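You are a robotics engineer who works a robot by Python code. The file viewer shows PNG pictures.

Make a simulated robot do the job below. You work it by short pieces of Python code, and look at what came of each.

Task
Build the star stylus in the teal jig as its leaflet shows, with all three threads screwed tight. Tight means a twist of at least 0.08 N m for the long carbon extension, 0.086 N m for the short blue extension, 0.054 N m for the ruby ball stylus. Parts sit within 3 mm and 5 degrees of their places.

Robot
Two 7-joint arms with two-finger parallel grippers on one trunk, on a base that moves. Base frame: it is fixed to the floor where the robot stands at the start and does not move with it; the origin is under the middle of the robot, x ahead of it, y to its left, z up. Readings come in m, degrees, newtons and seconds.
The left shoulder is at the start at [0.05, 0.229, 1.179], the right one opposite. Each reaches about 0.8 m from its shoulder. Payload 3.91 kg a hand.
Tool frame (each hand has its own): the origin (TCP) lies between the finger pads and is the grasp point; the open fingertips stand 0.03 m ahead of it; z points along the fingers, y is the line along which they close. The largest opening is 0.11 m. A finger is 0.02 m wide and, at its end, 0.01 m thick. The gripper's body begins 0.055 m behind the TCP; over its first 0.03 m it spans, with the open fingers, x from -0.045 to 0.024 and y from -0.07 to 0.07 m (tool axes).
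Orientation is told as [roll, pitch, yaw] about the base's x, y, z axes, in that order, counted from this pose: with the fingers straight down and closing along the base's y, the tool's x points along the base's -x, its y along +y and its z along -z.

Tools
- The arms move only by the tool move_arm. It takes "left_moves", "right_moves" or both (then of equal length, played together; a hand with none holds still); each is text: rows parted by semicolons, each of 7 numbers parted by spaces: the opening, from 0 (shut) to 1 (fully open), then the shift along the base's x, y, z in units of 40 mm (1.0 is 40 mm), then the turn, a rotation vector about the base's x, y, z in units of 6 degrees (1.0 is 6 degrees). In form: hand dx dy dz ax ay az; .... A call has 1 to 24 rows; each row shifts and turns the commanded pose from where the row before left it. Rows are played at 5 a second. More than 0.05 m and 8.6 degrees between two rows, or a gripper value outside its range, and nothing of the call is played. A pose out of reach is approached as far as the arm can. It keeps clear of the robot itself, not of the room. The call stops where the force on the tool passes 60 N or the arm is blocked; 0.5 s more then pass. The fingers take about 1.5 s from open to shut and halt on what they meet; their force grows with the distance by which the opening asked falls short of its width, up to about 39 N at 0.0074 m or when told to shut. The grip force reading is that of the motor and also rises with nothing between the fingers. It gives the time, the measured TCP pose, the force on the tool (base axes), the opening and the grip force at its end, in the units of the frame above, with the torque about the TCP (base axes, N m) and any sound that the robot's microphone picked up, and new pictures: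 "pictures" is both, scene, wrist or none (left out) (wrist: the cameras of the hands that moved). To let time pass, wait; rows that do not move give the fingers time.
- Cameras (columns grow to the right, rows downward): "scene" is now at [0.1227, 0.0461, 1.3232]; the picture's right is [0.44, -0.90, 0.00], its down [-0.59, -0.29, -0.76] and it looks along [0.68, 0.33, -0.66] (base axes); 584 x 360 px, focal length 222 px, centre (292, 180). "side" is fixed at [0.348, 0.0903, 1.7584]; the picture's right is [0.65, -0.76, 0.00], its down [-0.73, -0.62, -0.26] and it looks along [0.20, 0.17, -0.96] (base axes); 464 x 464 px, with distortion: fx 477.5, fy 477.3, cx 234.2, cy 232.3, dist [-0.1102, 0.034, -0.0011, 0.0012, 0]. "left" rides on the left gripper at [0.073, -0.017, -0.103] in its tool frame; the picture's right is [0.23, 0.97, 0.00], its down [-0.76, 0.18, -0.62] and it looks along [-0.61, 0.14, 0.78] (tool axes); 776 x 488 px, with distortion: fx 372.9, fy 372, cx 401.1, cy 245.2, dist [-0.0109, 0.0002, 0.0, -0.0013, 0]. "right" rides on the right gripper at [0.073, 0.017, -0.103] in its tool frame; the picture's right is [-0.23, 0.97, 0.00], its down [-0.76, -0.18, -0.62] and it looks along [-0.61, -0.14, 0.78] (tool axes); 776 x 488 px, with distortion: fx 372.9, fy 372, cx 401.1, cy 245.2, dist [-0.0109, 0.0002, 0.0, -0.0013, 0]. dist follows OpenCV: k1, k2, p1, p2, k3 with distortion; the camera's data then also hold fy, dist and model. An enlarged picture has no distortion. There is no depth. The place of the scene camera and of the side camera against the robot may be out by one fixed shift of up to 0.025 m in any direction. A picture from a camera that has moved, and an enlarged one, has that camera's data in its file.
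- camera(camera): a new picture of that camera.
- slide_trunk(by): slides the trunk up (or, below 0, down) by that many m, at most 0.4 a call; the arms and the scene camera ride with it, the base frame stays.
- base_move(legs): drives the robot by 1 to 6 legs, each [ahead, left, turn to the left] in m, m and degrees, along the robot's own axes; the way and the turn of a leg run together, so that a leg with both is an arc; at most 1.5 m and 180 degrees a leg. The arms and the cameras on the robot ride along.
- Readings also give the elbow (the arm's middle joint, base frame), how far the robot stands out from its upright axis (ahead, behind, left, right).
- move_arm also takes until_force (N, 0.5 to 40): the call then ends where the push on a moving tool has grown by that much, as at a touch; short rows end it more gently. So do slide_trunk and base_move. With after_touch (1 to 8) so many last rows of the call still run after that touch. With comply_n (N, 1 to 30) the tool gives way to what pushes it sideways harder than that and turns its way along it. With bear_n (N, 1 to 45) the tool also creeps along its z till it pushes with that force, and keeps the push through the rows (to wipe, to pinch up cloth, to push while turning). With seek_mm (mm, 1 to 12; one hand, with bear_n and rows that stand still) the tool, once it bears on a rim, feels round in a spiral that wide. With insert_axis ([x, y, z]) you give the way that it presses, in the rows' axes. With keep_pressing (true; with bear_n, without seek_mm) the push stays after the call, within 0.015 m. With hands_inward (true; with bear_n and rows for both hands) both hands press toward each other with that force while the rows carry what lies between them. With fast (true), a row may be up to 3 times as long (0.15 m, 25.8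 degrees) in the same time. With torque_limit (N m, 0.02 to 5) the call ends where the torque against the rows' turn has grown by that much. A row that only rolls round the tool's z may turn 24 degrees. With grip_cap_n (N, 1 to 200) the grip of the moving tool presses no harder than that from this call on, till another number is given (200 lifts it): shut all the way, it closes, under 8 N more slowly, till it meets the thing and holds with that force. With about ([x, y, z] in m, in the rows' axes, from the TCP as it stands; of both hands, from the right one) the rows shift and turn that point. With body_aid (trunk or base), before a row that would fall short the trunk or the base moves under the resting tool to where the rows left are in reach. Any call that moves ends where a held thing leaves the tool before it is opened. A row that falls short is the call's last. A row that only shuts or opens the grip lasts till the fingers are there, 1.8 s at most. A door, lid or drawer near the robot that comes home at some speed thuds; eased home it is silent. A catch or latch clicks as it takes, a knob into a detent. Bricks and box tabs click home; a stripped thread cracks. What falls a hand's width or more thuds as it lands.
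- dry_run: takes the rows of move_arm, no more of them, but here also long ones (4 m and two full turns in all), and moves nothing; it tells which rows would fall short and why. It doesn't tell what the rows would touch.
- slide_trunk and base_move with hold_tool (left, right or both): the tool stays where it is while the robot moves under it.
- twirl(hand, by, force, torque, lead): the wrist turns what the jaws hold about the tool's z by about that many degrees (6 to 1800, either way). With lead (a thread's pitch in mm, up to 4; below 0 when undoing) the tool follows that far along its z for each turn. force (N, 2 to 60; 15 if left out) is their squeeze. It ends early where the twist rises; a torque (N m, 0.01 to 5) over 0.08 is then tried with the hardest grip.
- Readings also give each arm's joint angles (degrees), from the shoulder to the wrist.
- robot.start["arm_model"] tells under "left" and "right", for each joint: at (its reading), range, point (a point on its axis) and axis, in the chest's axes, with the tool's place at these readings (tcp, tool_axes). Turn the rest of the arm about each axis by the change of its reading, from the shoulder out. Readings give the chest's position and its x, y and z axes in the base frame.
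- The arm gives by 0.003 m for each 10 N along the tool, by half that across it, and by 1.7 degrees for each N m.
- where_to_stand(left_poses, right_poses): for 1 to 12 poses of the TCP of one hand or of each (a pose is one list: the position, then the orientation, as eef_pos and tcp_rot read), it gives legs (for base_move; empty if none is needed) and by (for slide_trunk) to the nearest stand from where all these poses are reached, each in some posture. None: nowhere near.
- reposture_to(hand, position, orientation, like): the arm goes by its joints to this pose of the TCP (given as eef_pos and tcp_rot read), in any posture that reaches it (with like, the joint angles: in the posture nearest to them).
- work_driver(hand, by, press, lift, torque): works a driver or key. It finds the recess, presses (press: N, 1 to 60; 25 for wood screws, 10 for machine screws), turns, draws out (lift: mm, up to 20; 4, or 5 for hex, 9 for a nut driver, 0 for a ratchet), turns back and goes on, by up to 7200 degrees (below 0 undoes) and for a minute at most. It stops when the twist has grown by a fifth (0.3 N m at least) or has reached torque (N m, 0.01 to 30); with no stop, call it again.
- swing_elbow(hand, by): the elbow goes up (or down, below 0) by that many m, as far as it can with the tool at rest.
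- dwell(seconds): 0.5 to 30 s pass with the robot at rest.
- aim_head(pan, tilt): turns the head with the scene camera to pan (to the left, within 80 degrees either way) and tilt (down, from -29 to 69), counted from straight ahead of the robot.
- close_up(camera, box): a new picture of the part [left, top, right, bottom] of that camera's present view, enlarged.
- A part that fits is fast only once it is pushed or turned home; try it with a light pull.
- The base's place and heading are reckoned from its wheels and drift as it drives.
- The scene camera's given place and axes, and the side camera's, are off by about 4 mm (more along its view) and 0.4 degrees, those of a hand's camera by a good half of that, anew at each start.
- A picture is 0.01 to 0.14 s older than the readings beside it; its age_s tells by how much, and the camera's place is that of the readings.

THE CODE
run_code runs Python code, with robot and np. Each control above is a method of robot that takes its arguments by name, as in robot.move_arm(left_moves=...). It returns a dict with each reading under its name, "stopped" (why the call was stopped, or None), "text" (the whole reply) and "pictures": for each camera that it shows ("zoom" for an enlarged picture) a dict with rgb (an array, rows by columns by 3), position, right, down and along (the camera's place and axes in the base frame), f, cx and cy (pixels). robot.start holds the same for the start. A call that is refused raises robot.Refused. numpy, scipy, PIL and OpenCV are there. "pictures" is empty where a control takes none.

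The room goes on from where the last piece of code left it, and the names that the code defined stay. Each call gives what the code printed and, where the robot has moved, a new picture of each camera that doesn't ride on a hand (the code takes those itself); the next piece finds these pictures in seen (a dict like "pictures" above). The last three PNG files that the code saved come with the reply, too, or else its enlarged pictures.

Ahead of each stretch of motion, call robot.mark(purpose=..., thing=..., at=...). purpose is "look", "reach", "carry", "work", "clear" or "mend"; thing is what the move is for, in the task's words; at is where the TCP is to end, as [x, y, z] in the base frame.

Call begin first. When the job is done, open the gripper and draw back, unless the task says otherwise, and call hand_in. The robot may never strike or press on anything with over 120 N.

Request:
begin()

```text
The code runs in /workdir/runs/start0.
time_s: 0.0
left_eef_pos: [0.3204, 0.4365, 1.1535]
left_tcp_rot: [0.1, -0.1, 0.1]
left_force: [0.1, -0.8, -0.6]
left_torque: [0.0, -0.01, 0.0]
left_grip_width: 0.11
left_gripper_force: 0.1
left_joint angles: [16.7, 114.7, -2.9, 111.0, 117.5, -94.8, 18.0]
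left_elbow: [0.0343, 0.5095, 1.3038]
right_eef_pos: [0.4178, 0.0077, 1.1684]
right_tcp_rot: [0.0, -0.1, 0.0]
right_force: [0.4, 0.7, 0.6]
right_torque: [-0.03, -0.02, -0.01]
right_grip_width: 0.1102
right_gripper_force: 0.1
right_joint angles: [111.6, 12.0, -84.3, 86.5, -69.1, 100.9, -102.4]
right_elbow: [0.3356, -0.275, 1.2946]
trunk travel left (down, up): [-0.399, 0.104]
robot x, y, heading: [-0.0013, 0.001, 0.1]
stands out: [0.461, 0.295, 0.58, 0.332]
chest position: [0.0001, 0.0006, 1.1802]
chest axes: [[1.0, 0.0, 0.0], [0.0, 1.0, 0.0], [0.0, 0.0, 1.0]]
head pan, tilt: [26.3, 41.0]
at 0 s; pictures: scene, side
```

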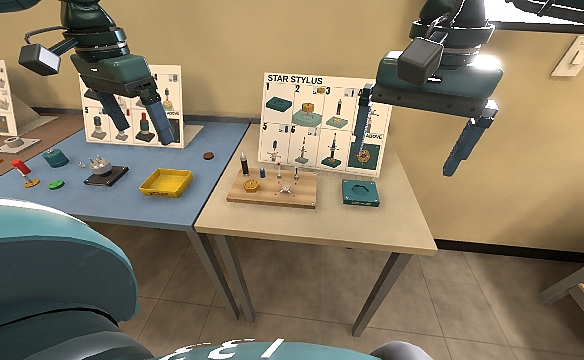

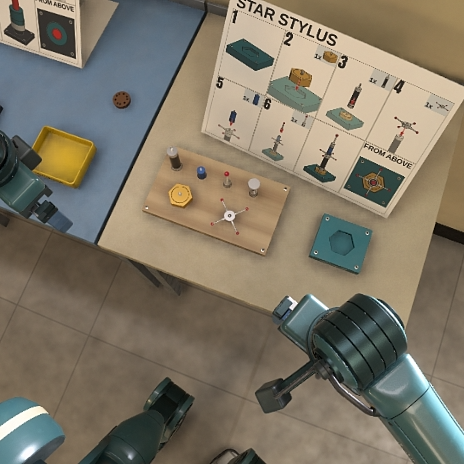

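```python
from PIL import Image
def save(p,name):
    Image.fromarray(p['rgb']).save(name)
print(robot.start.keys())
r=robot.close_up(camera='side',box=[195,0,464,225]); p=r['pictures']['zoom']; save(p,'a.png'); print(p['rgb'].shape, r['text'])
r=robot.close_up(camera='scene',box=[250,65,400,180]); p=r['pictures']['zoom']; save(p,'b.png')
r=robot.close_up(camera='side',box=[135,130,305,265]); p=r['pictures']['zoom']; save(p,'c.png')
```

```text
dict_keys(['stopped', 'text', 'time_s', 'left_eef_pos', 'left_tcp_rot', 'left_force', 'left_torque', 'left_grip_width', 'left_gripper_force', 'left_joint angles', 'left_elbow', 'right_eef_pos', 'right_tcp_rot', 'right_force', 'right_torque', 'right_grip_width', 'right_gripper_force', 'right_joint angles', 'right_elbow', 'trunk travel left (down, up)', 'robot x, y, heading', 'stands out', 'chest position', 'chest axes', 'head pan, tilt', 'pictures', 'arm_model'])
(464, 464, 3) 1.65 times; it has an f, cx and cy of its own
at 0 s; pictures: a.png, b.png, c.png
```

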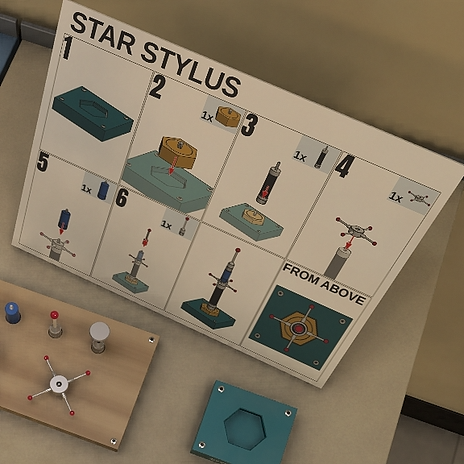

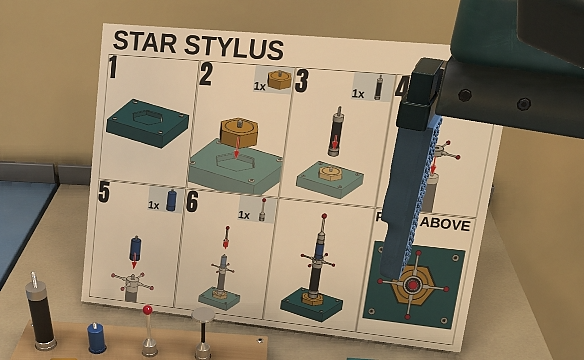

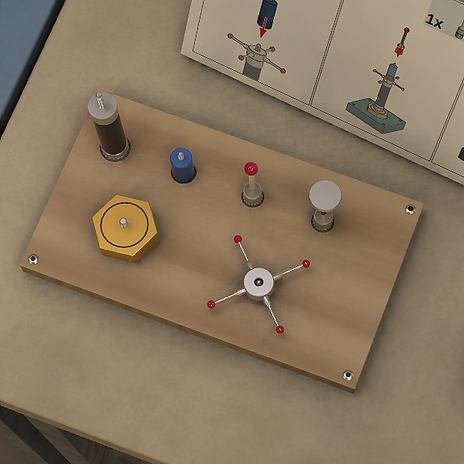

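```python
def zoom(cam,box,name=None,scale=2):
    r=robot.close_up(camera=cam,box=box); p=r['pictures']['zoom']
    if name:
        im=Image.fromarray(p['rgb']); im=im.resize((im.width*scale,im.height*scale),Image.LANCZOS); im.save(name)
    return p
z1=zoom('side',[335,135,420,220],'a.png')
z2=zoom('side',[260,40,345,125],'b.png')
z3=zoom('side',[370,80,455,165],'c.png')
print({k:v for k,v in z1.items() if k!='rgb'})
```

```text
{'position': array([0.348 , 0.0903, 1.7584]), 'right': array([ 0.6478, -0.7618,  0.    ]), 'down': array([-0.735 , -0.625 , -0.2631]), 'along': array([ 0.2004,  0.1704, -0.9648]), 'f': 2513.7, 'cx': -532.9, 'cy': 525.4, 'age_s': 0.129}
at 0 s; pictures: a.png, b.png, c.png
```

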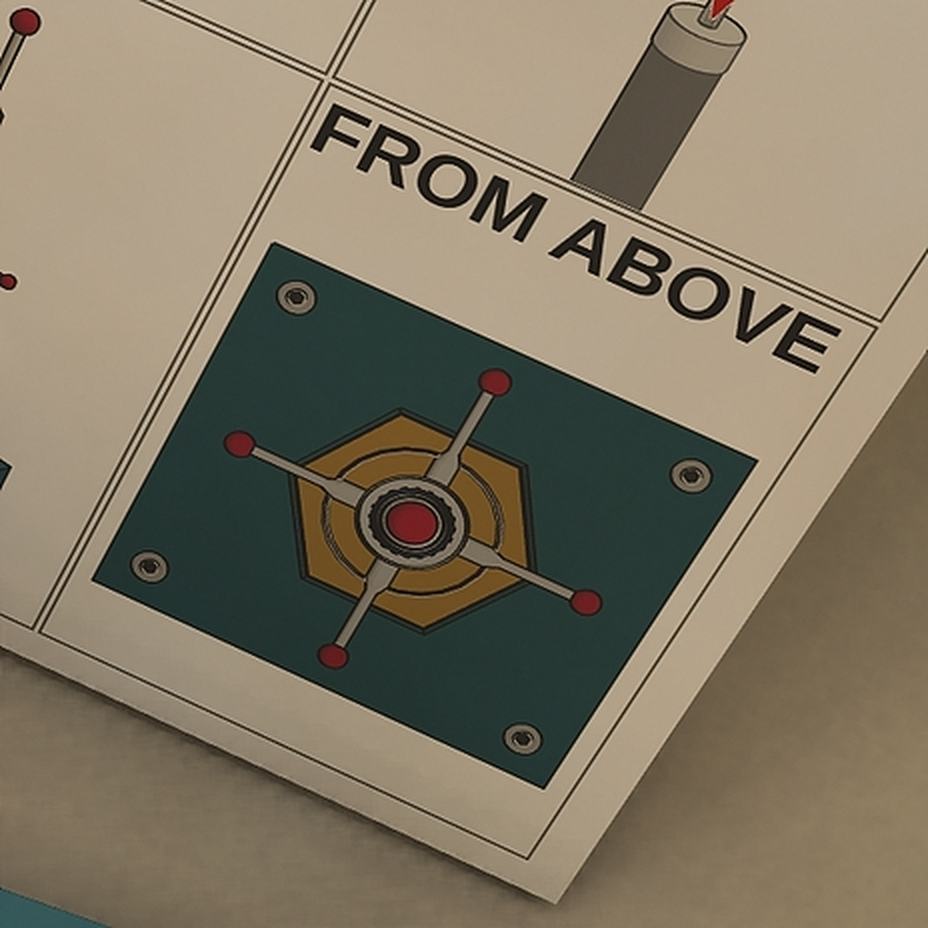

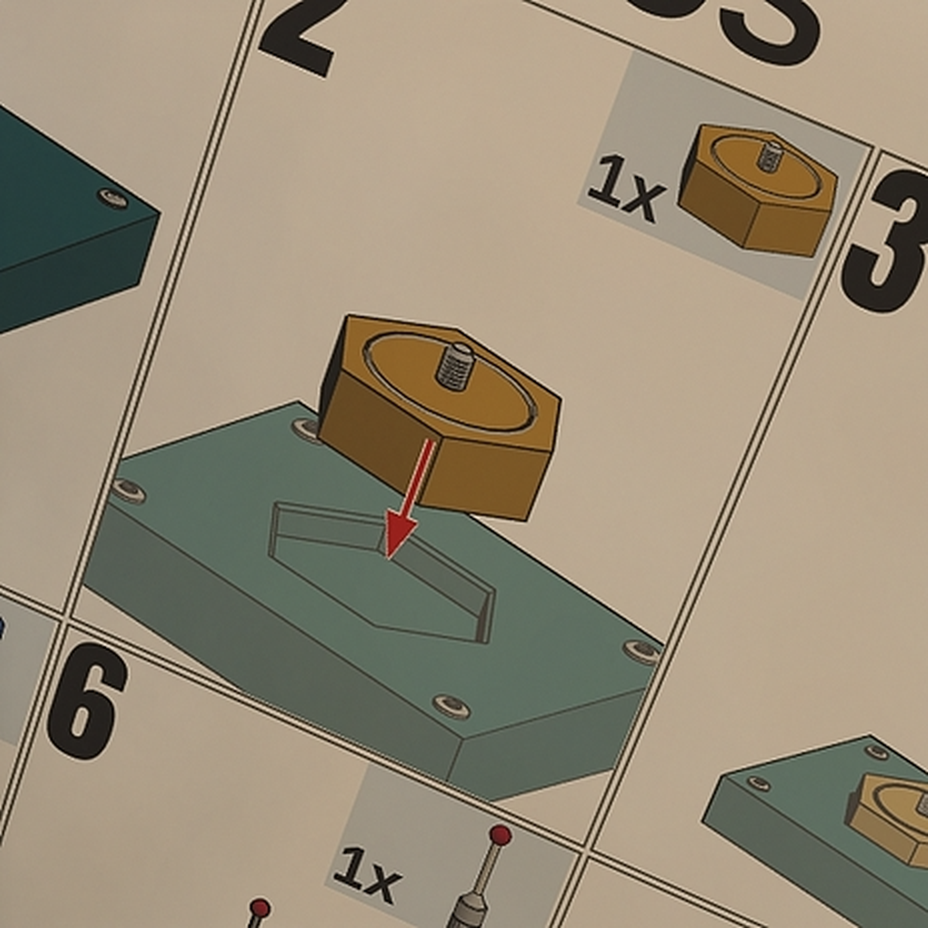

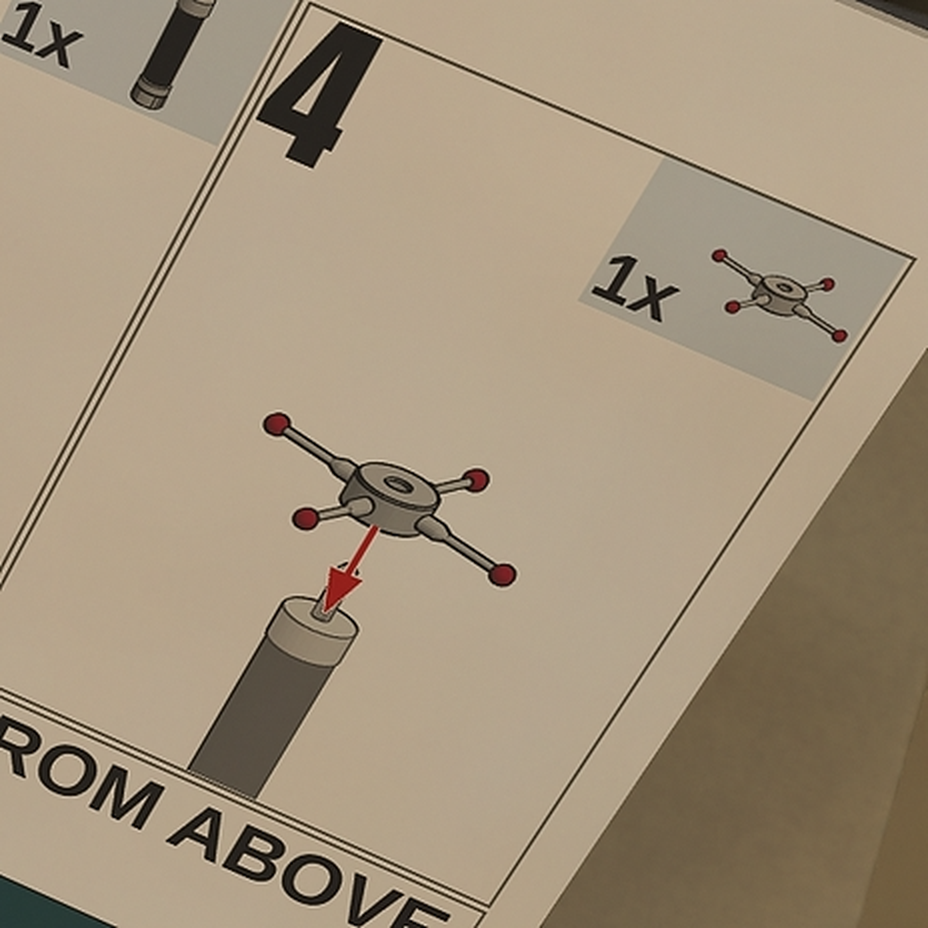

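```python
z4=zoom('side',[200,70,285,155],'a.png')
z5=zoom('side',[250,95,350,195],'b.png')
z6=zoom('side',[315,55,400,140],'c.png')
```

```text
at 0 s; pictures: a.png, b.png, c.png
```

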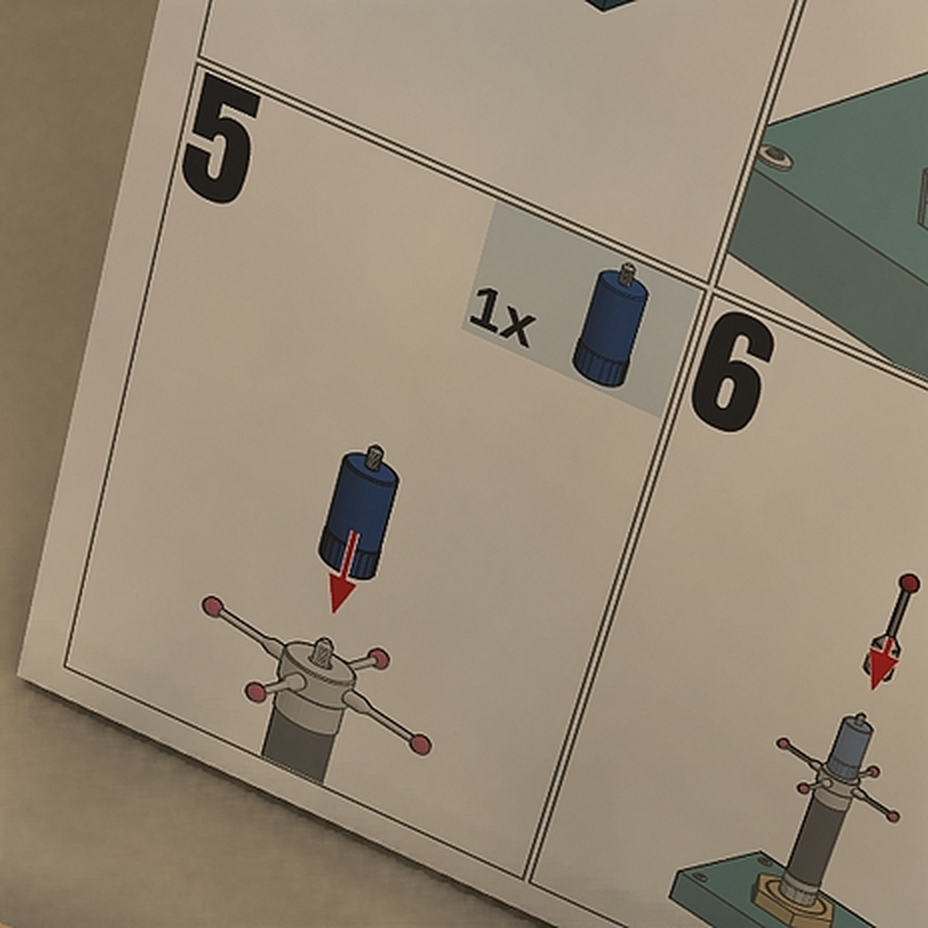

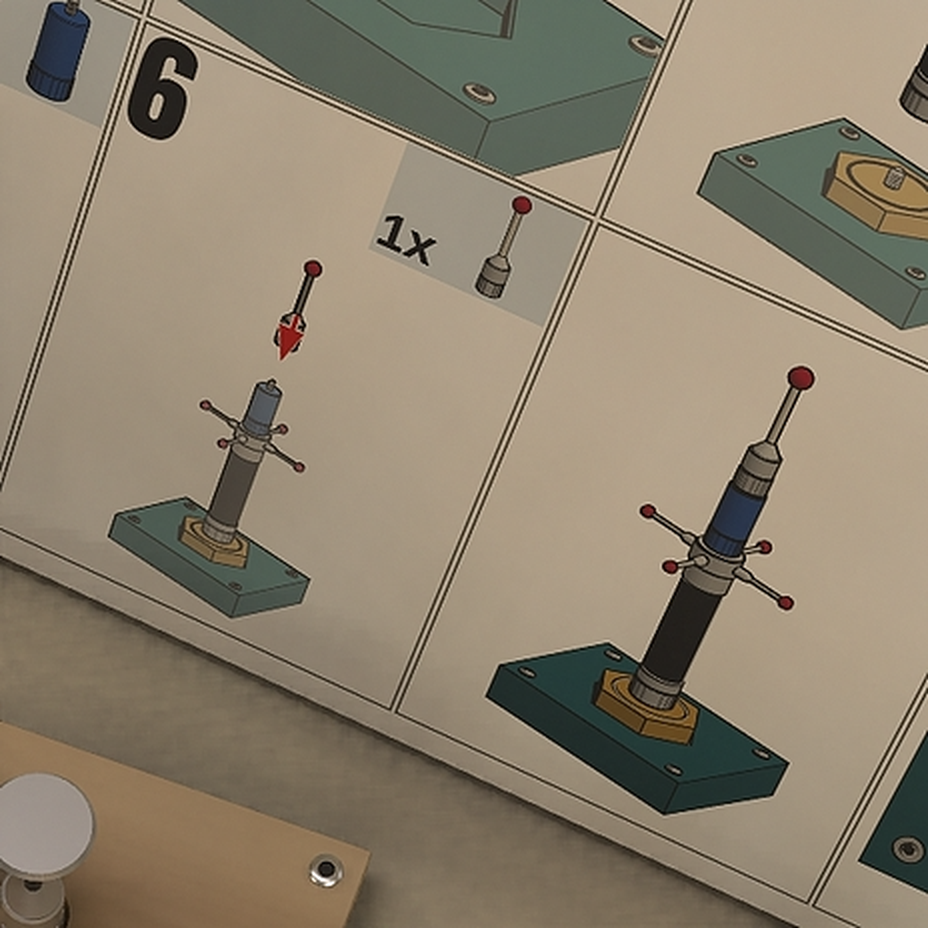

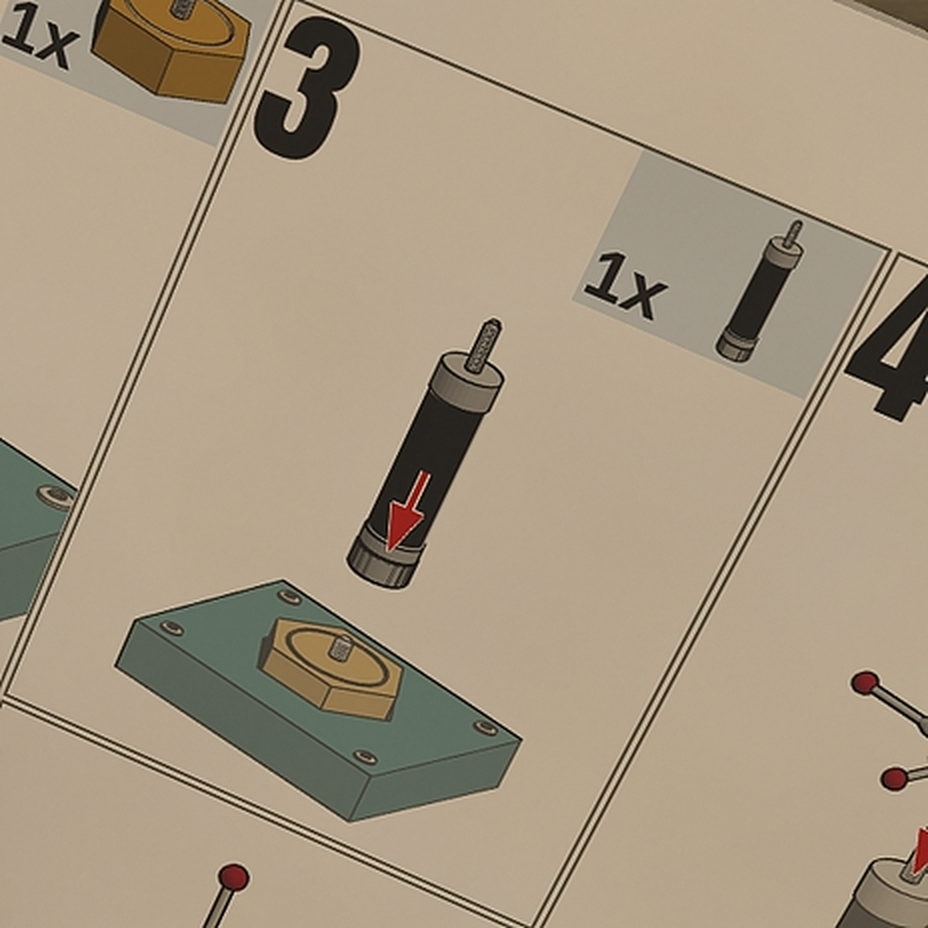

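```python
s_jig=zoom('side',[302,203,382,283],'a.png')
c_jig=zoom('scene',[312,163,410,223],'b.png')
c_brd=zoom('scene',[222,148,322,210],'c.png')
for p in (s_jig,c_jig,c_brd): print({k:v for k,v in p.items() if k!='rgb'})
print(robot.start['arm_model'])
```

```text
{'position': array([0.348 , 0.0903, 1.7584]), 'right': array([ 0.6478, -0.7618,  0.    ]), 'down': array([-0.735 , -0.625 , -0.2631]), 'along': array([ 0.2004,  0.1704, -0.9648]), 'f': 2719.2, 'cx': -386.8, 'cy': 169.9, 'age_s': 0.129}
{'position': array([0.1227, 0.0461, 1.3232]), 'right': array([ 0.4425, -0.8968,  0.    ]), 'down': array([-0.588 , -0.2901, -0.755 ]), 'along': array([ 0.6771,  0.3341, -0.6557]), 'f': 1324.7, 'cx': -119.2, 'cy': 102.5, 'age_s': 0.026}
{'position': array([0.1227, 0.0461, 1.3232]), 'right': array([ 0.4425, -0.8968,  0.    ]), 'down': array([-0.588 , -0.2901, -0.755 ]), 'along': array([ 0.6771,  0.3341, -0.6557]), 'f': 1290.7, 'cx': 408.1, 'cy': 185.8, 'age_s': 0.026}
{'left': {'at': [16.74, 114.67, -2.86, 111.04, 117.49, -94.77, 18.04], 'range': [[-66.0, 170.0], [-23.0, 147.0], [-147.0, 147.0], [2.0, 144.0], [-164.0, 164.0], [-115.0, 115.0], [-172.0, 172.0]], 'point': [[0.05, 0.1646, 0.0], [0.05, 0.229, 0.0], [0.0388, 0.3135, 0.0372], [0.0321, 0.5111, 0.1288], [0.1279, 0.4988, 0.1461], [0.3213, 0.4362, 0.1633], [0.3213, 0.4362, 0.1083]], 'axis': [[0.0, -1.0, 0.0], [0.9576, 0.0, 0.288], [0.1202, -0.9087, -0.3998], [0.2135, 0.4169, -0.8835], [-0.948, 0.3068, -0.0843], [-0.3079, -0.9514, -0.0009], [-0.0014, -0.0005, 1.0]], 'slides': [False, False, False, False, False, False, False], 'tcp': [0.3215, 0.4363, -0.0267], 'tool_axes': [[-1.0, -0.0019, -0.0014], [-0.0019, 1.0, 0.0005], [0.0014, 0.0005, -1.0]]}, 'right': {'at': [111.64, 12.04, -84.35, 86.51, -69.13, 100.94, -102.45], 'range':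 [[-66.0, 170.0], [-23.0, 147.0], [-147.0, 147.0], [2.0, 144.0], [-164.0, 164.0], [-115.0, 115.0], [-172.0, 172.0]], 'point': [[0.05, -0.1646, 0.0], [0.05, -0.229, 0.0], [0.1345, -0.2484, 0.0335], [0.3349, -0.2742, 0.1152], [0.3732, -0.1875, 0.1404], [0.4164, 0.008, 0.1791], [0.4164, 0.0081, 0.1241]], 'axis': [[0.0, -1.0, 0.0], [0.3687, 0.0, -0.9295], [0.9091, -0.2087, 0.3606], [-0.3861, -0.0963, 0.9174], [0.2117, 0.9587, 0.1898], [-0.9765, 0.2156, 0.0001], [0.0, 0.0001, -1.0]], 'slides': [False, False, False, False, False, False, False], 'tcp': [0.4164, 0.0081, -0.0109], 'tool_axes': [[-1.0, 0.0001, 0.0], [0.0001, 1.0, 0.0001], [0.0, 0.0001, -1.0]]}}
at 0 s; pictures: a.png, b.png, c.png
```

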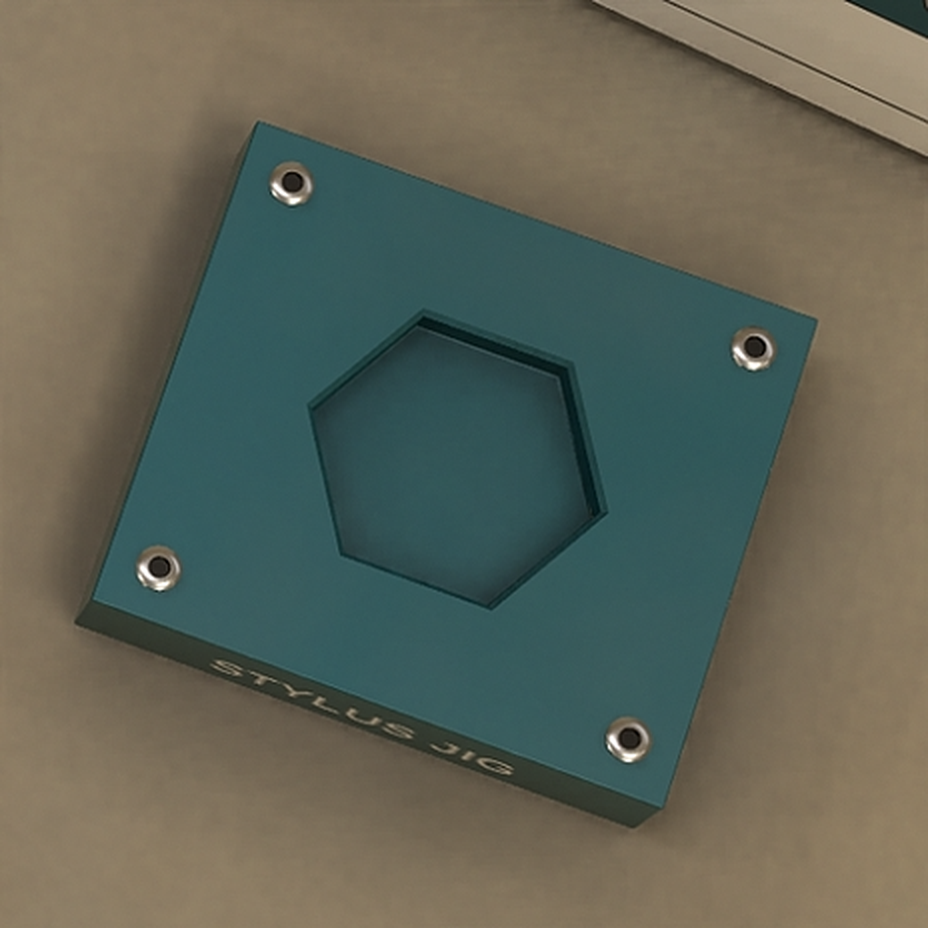

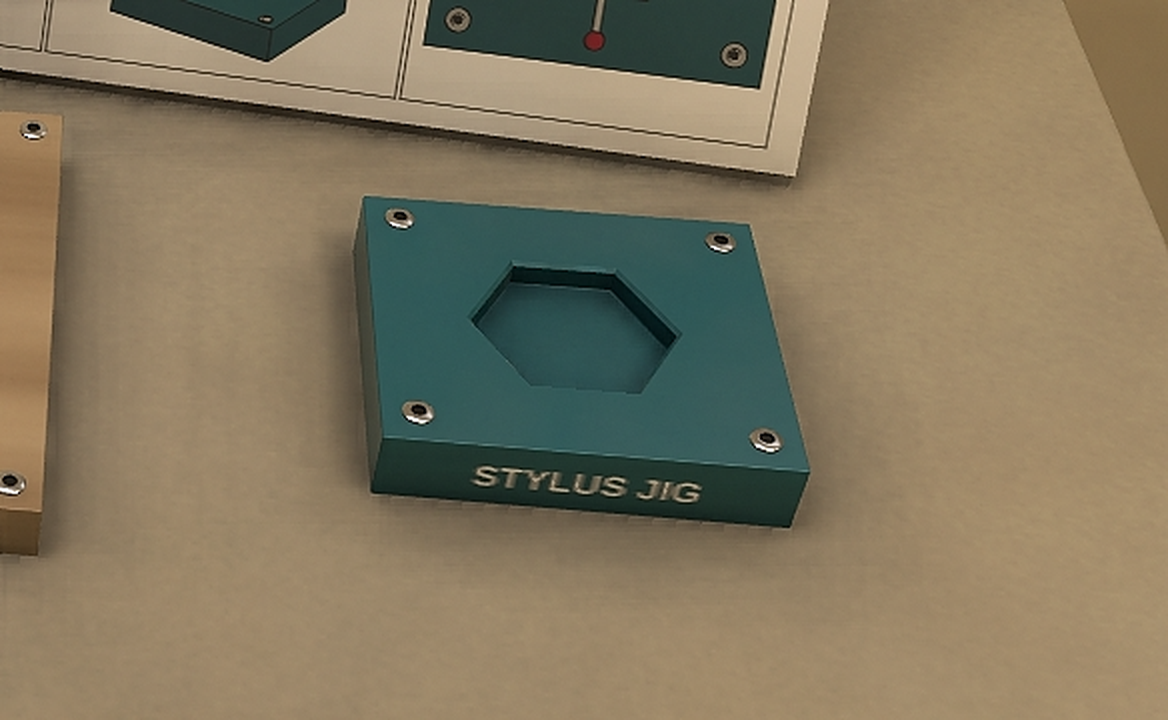

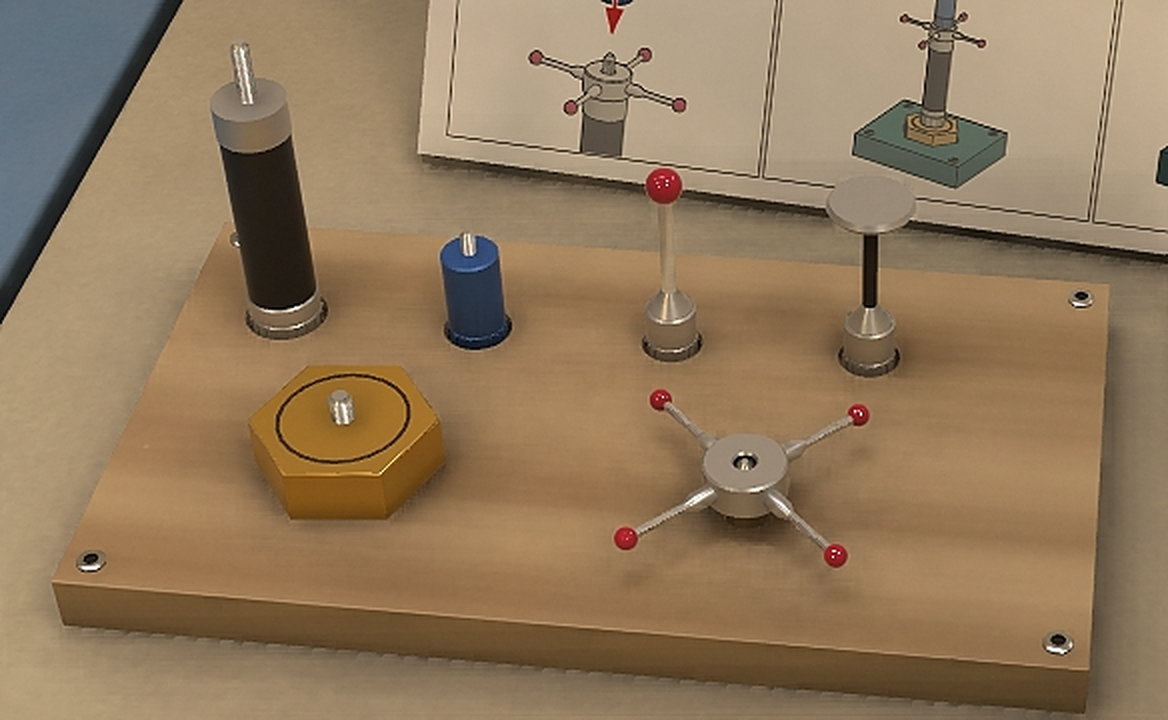

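```python
s_brd=zoom('side',[155,135,275,255],'a.png')
pr=robot.camera(camera='right')['pictures']['right']; save(pr,'b.png')
pl=robot.camera(camera='left')['pictures']['left']; save(pl,'c.png')
for p in (s_brd,pr,pl): print({k:v for k,v in p.items() if k!='rgb'})
```

```text
{'position': array([0.348 , 0.0903, 1.7584]), 'right': array([ 0.6478, -0.7618,  0.    ]), 'down': array([-0.735 , -0.625 , -0.2631]), 'along': array([ 0.2004,  0.1704, -0.9648]), 'f': 1833.6, 'cx': 306.5, 'cy': 376.2, 'age_s': 0.129}
{'position': array([0.3416, 0.0243, 1.2707]), 'right': array([ 2.270e-01,  9.739e-01, -2.000e-04]), 'down': array([ 0.7624, -0.1776,  0.6223]), 'along': array([ 0.606 , -0.1415, -0.7828]), 'f': 372.9, 'cx': 401.1, 'cy': 245.2, 'fy': 372.0, 'dist': array([-0.0109,  0.0002,  0.    , -0.0013,  0.    ]), 'model': 'radial', 'age_s': 0.024}
{'position': array([0.2491, 0.4193, 1.2548]), 'right': array([-0.2278,  0.9737,  0.0011]), 'down': array([0.7605, 0.1772, 0.6247]), 'along': array([ 0.6081,  0.1432, -0.7808]), 'f': 372.9, 'cx': 401.1, 'cy': 245.2, 'fy': 372.0, 'dist': array([-0.0109,  0.0002,  0.    , -0.0013,  0.    ]), 'model': 'radial', 'age_s': 0.032}
at 0 s; pictures: a.png, b.png, c.png
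```

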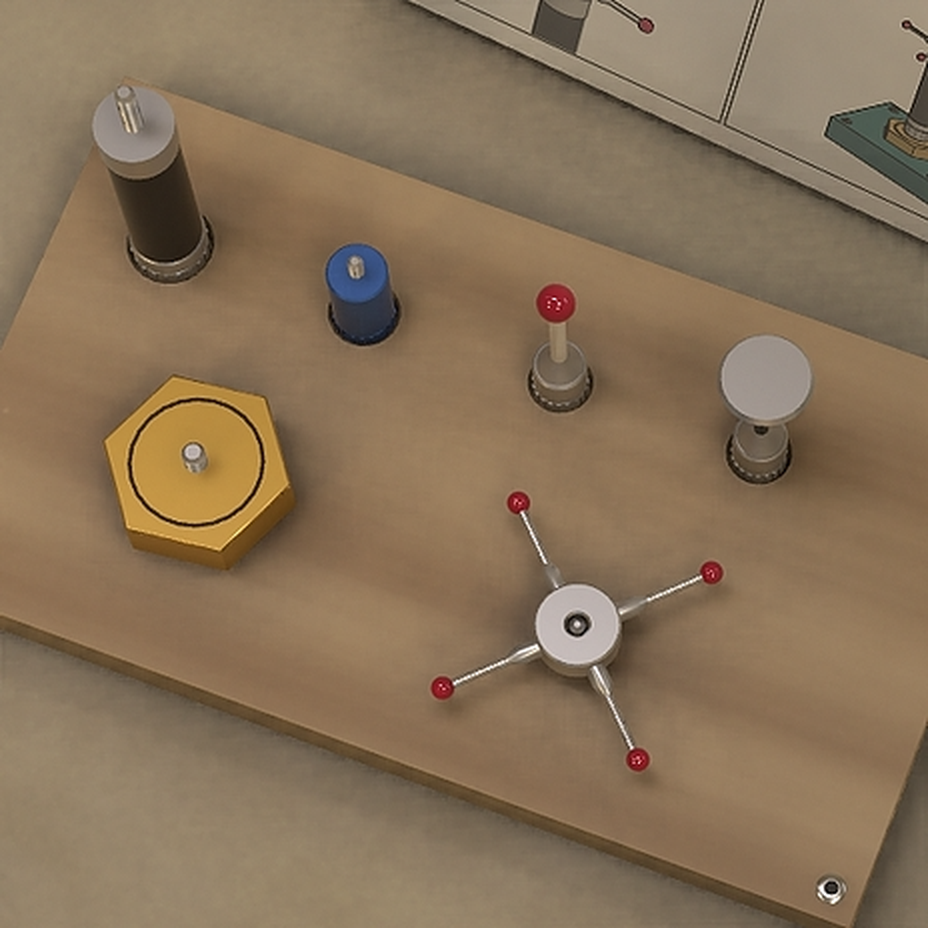

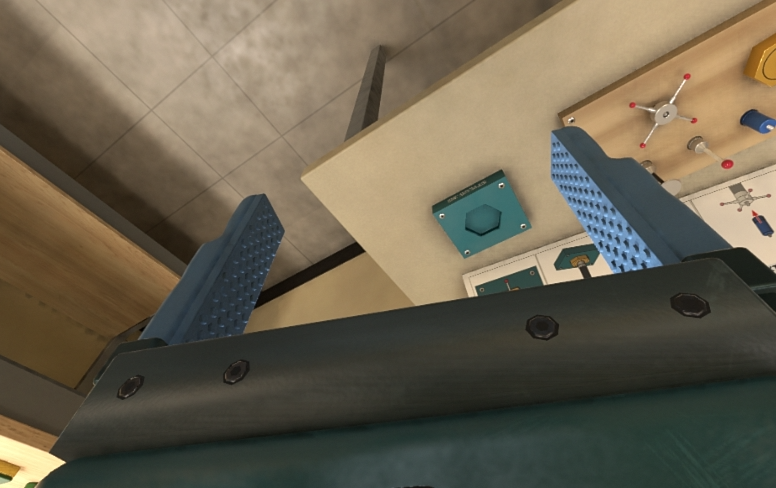

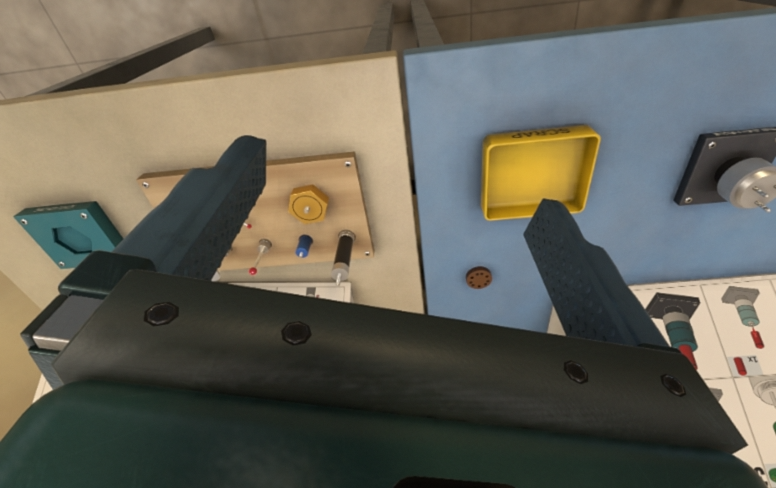

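```python
r_jig=zoom('right',[402,162,562,262],'a.png',scale=2)
r_brd=zoom('right',[545,30,776,190],'b.png',scale=2)
l_brd=zoom('left',[205,145,425,295],'c.png',scale=2)
for p in (r_jig,r_brd,l_brd): print({k:v for k,v in p.items() if k!='rgb'})
```

```text
{'position': array([0.3416, 0.0243, 1.2707]), 'right': array([ 2.270e-01,  9.739e-01, -2.000e-04]), 'down': array([ 0.7624, -0.1776,  0.6223]), 'along': array([ 0.606 , -0.1415, -0.7828]), 'f': 1800.8, 'cx': -4.6, 'cy': 405.0, 'age_s': 0.024}
{'position': array([0.3416, 0.0243, 1.2707]), 'right': array([ 2.270e-01,  9.739e-01, -2.000e-04]), 'down': array([ 0.7624, -0.1776,  0.6223]), 'along': array([ 0.606 , -0.1415, -0.7828]), 'f': 1107.8, 'cx': -394.5, 'cy': 652.3, 'age_s': 0.024}
{'position': array([0.2491, 0.4193, 1.2548]), 'right': array([-0.2278,  0.9737,  0.0011]), 'down': array([0.7605, 0.1772, 0.6247]), 'along': array([ 0.6081,  0.1432, -0.7808]), 'f': 1205.8, 'cx': 666.6, 'cy': 325.5, 'age_s': 0.032}
at 0 s; pictures: a.png, b.png, c.png
```

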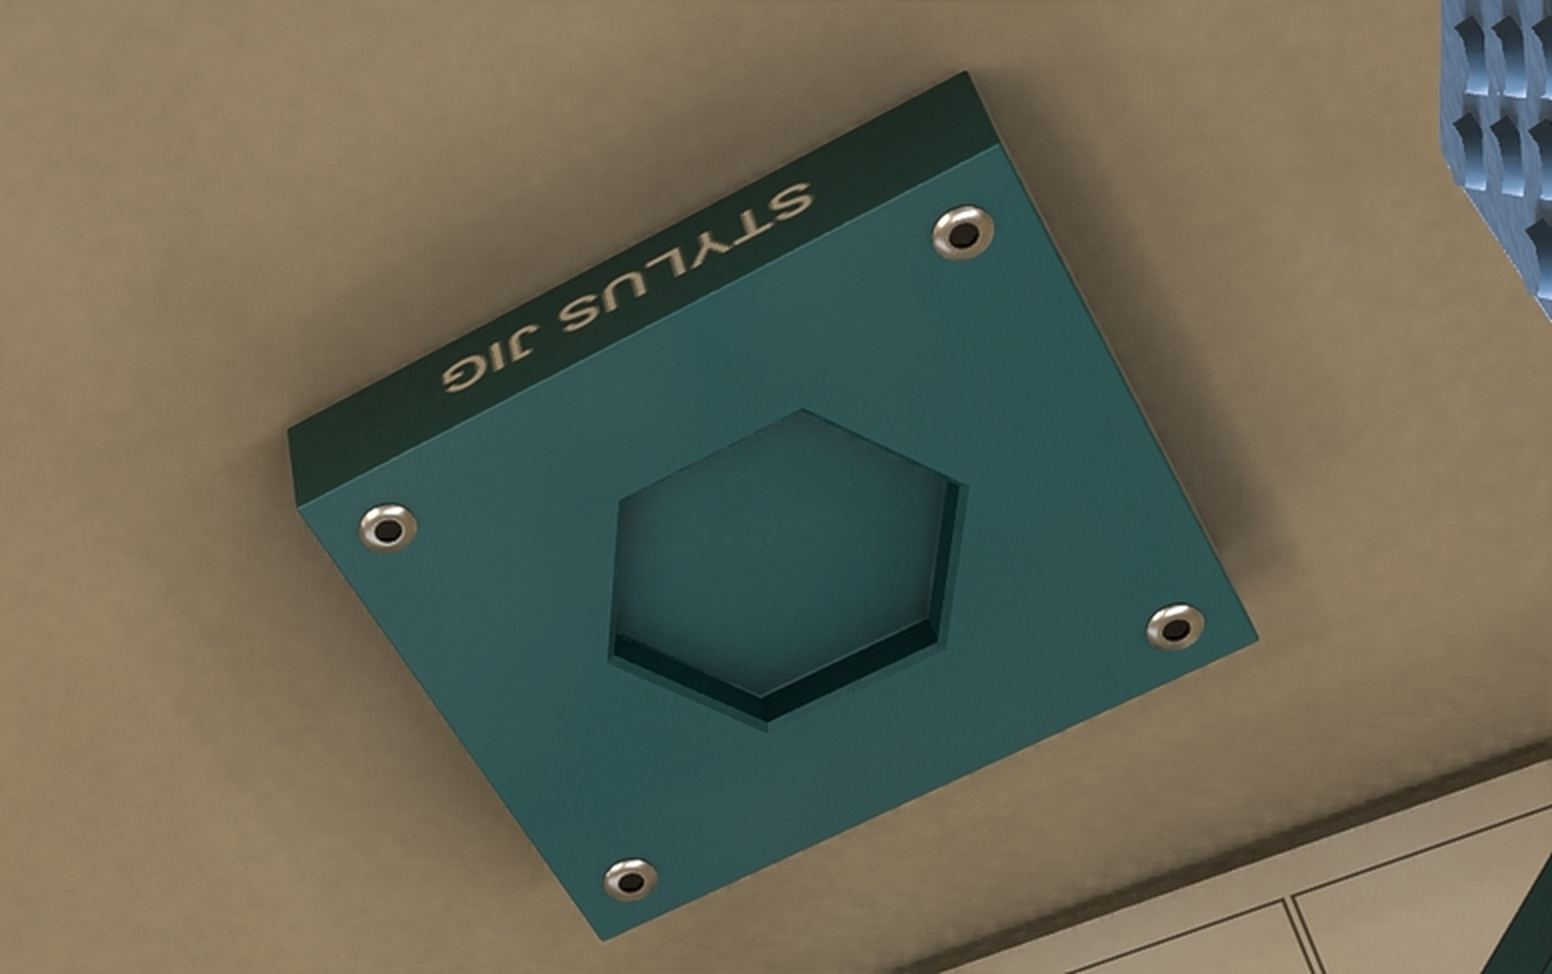

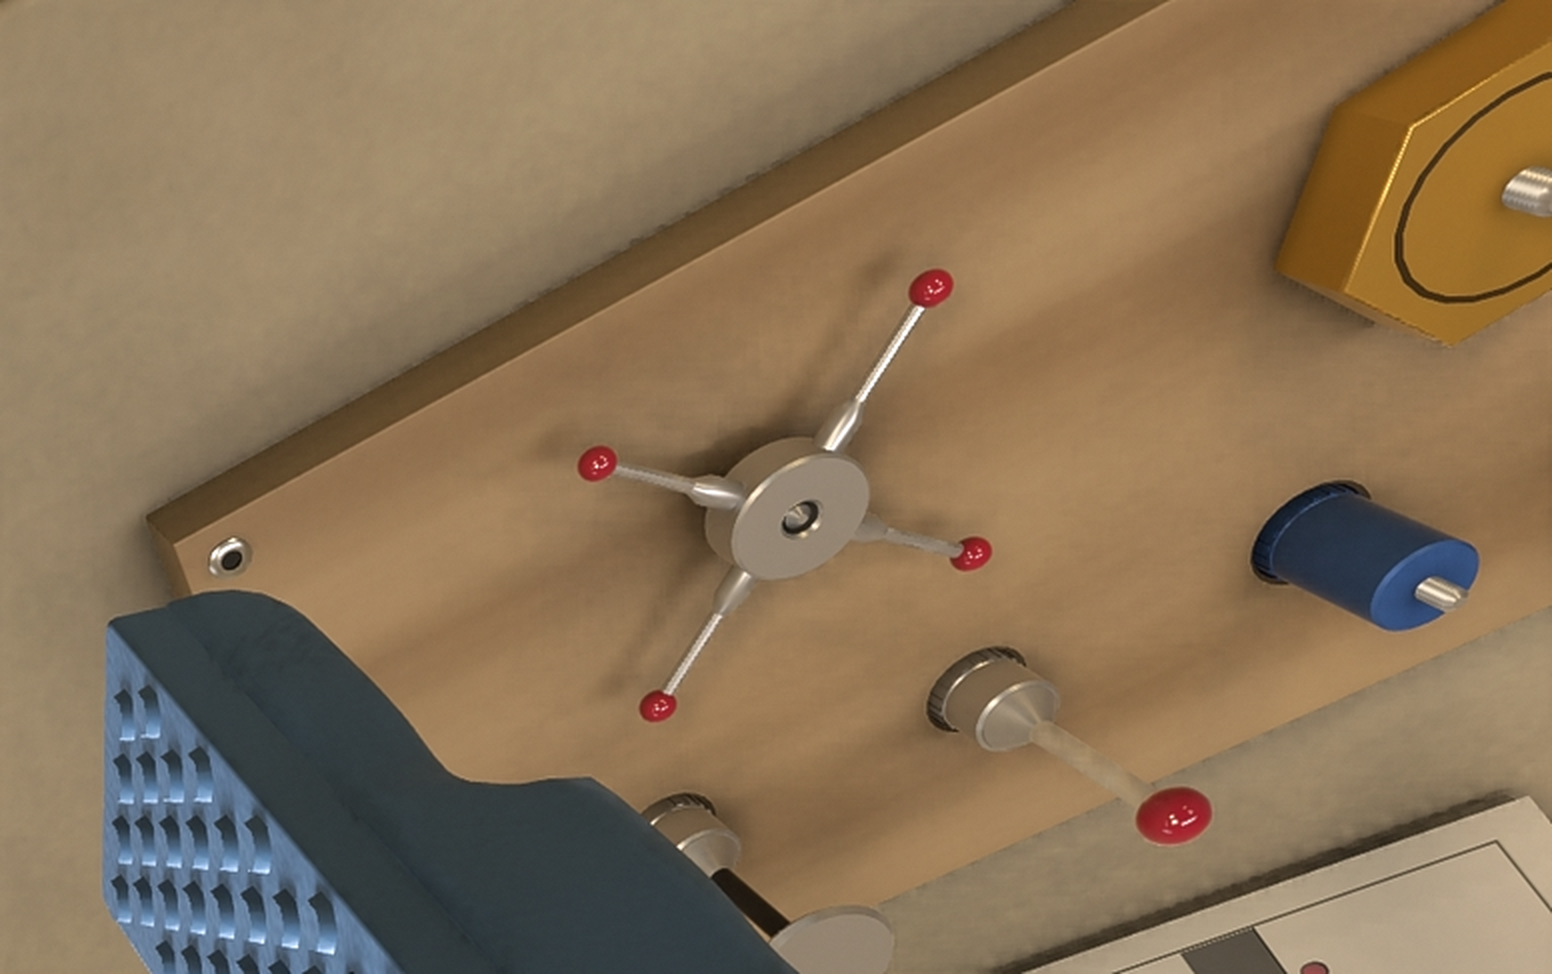

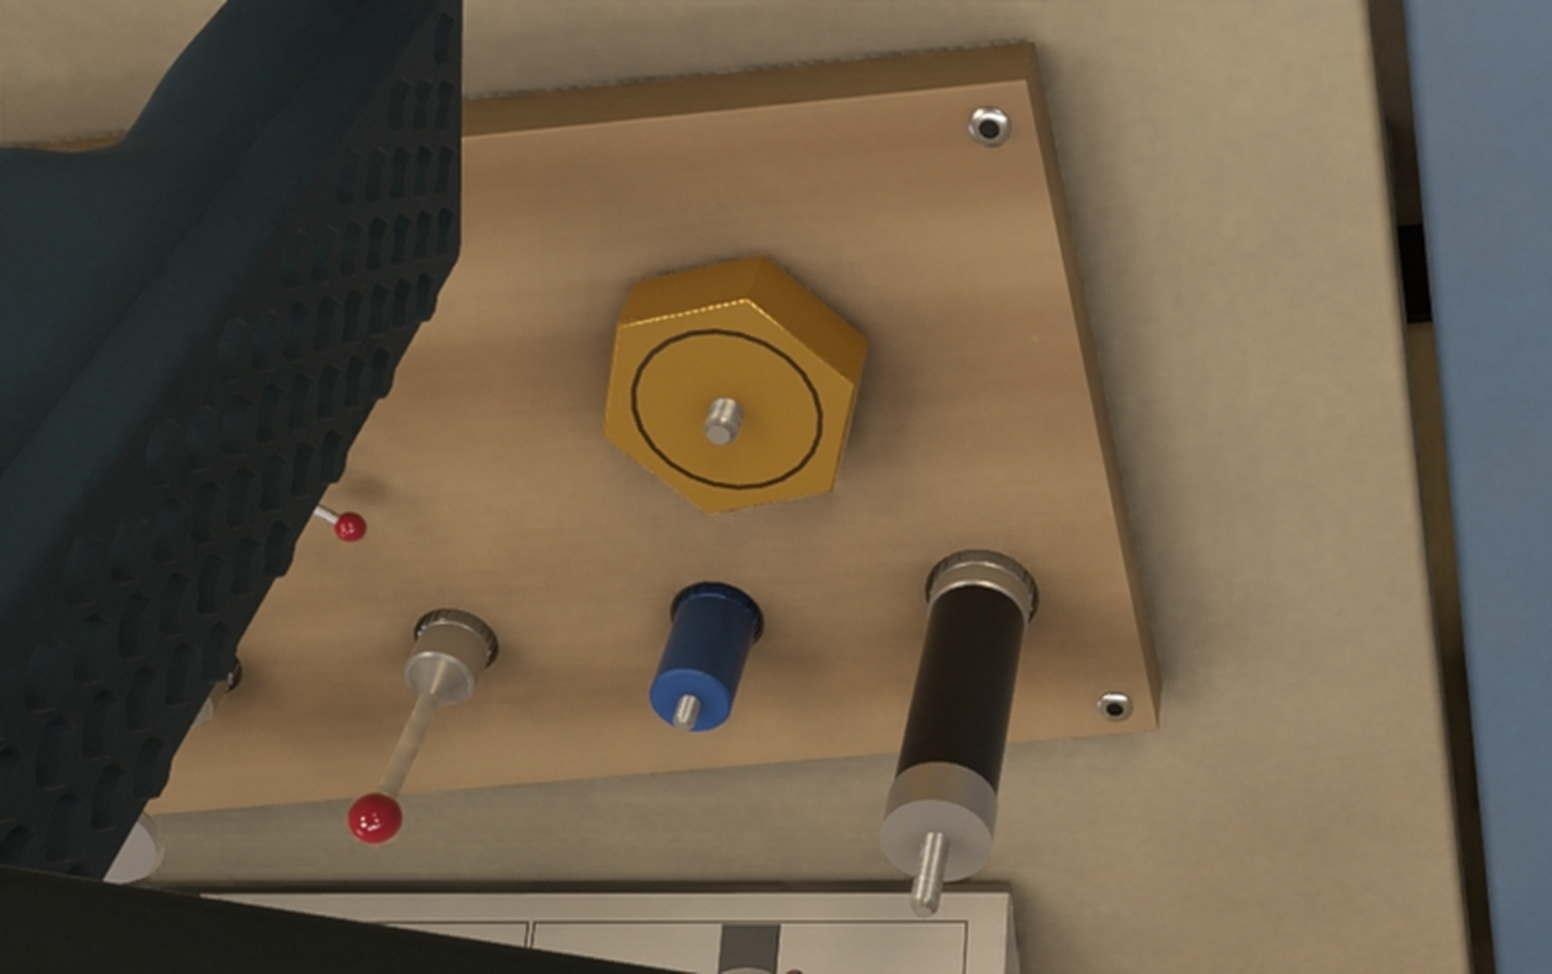

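```python
l_jig=zoom('left',[0,165,175,275],'a.png',scale=2)
s_brd2=zoom('side',[135,115,300,280],'b.png',scale=2)
for p in (l_jig,s_brd2): print({k:v for k,v in p.items() if k!='rgb'})
```

```text
{'position': array([0.2491, 0.4193, 1.2548]), 'right': array([-0.2278,  0.9737,  0.0011]), 'down': array([0.7605, 0.1772, 0.6247]), 'along': array([ 0.6081,  0.1432, -0.7808]), 'f': 1624.3, 'cx': 1762.5, 'cy': 355.0, 'age_s': 0.032}
{'position': array([0.348 , 0.0903, 1.7584]), 'right': array([ 0.6478, -0.7618,  0.    ]), 'down': array([-0.735 , -0.625 , -0.2631]), 'along': array([ 0.2004,  0.1704, -0.9648]), 'f': 1329.2, 'cx': 279.4, 'cy': 330.0, 'age_s': 0.129}
at 0 s; pictures: a.png, b.png
```

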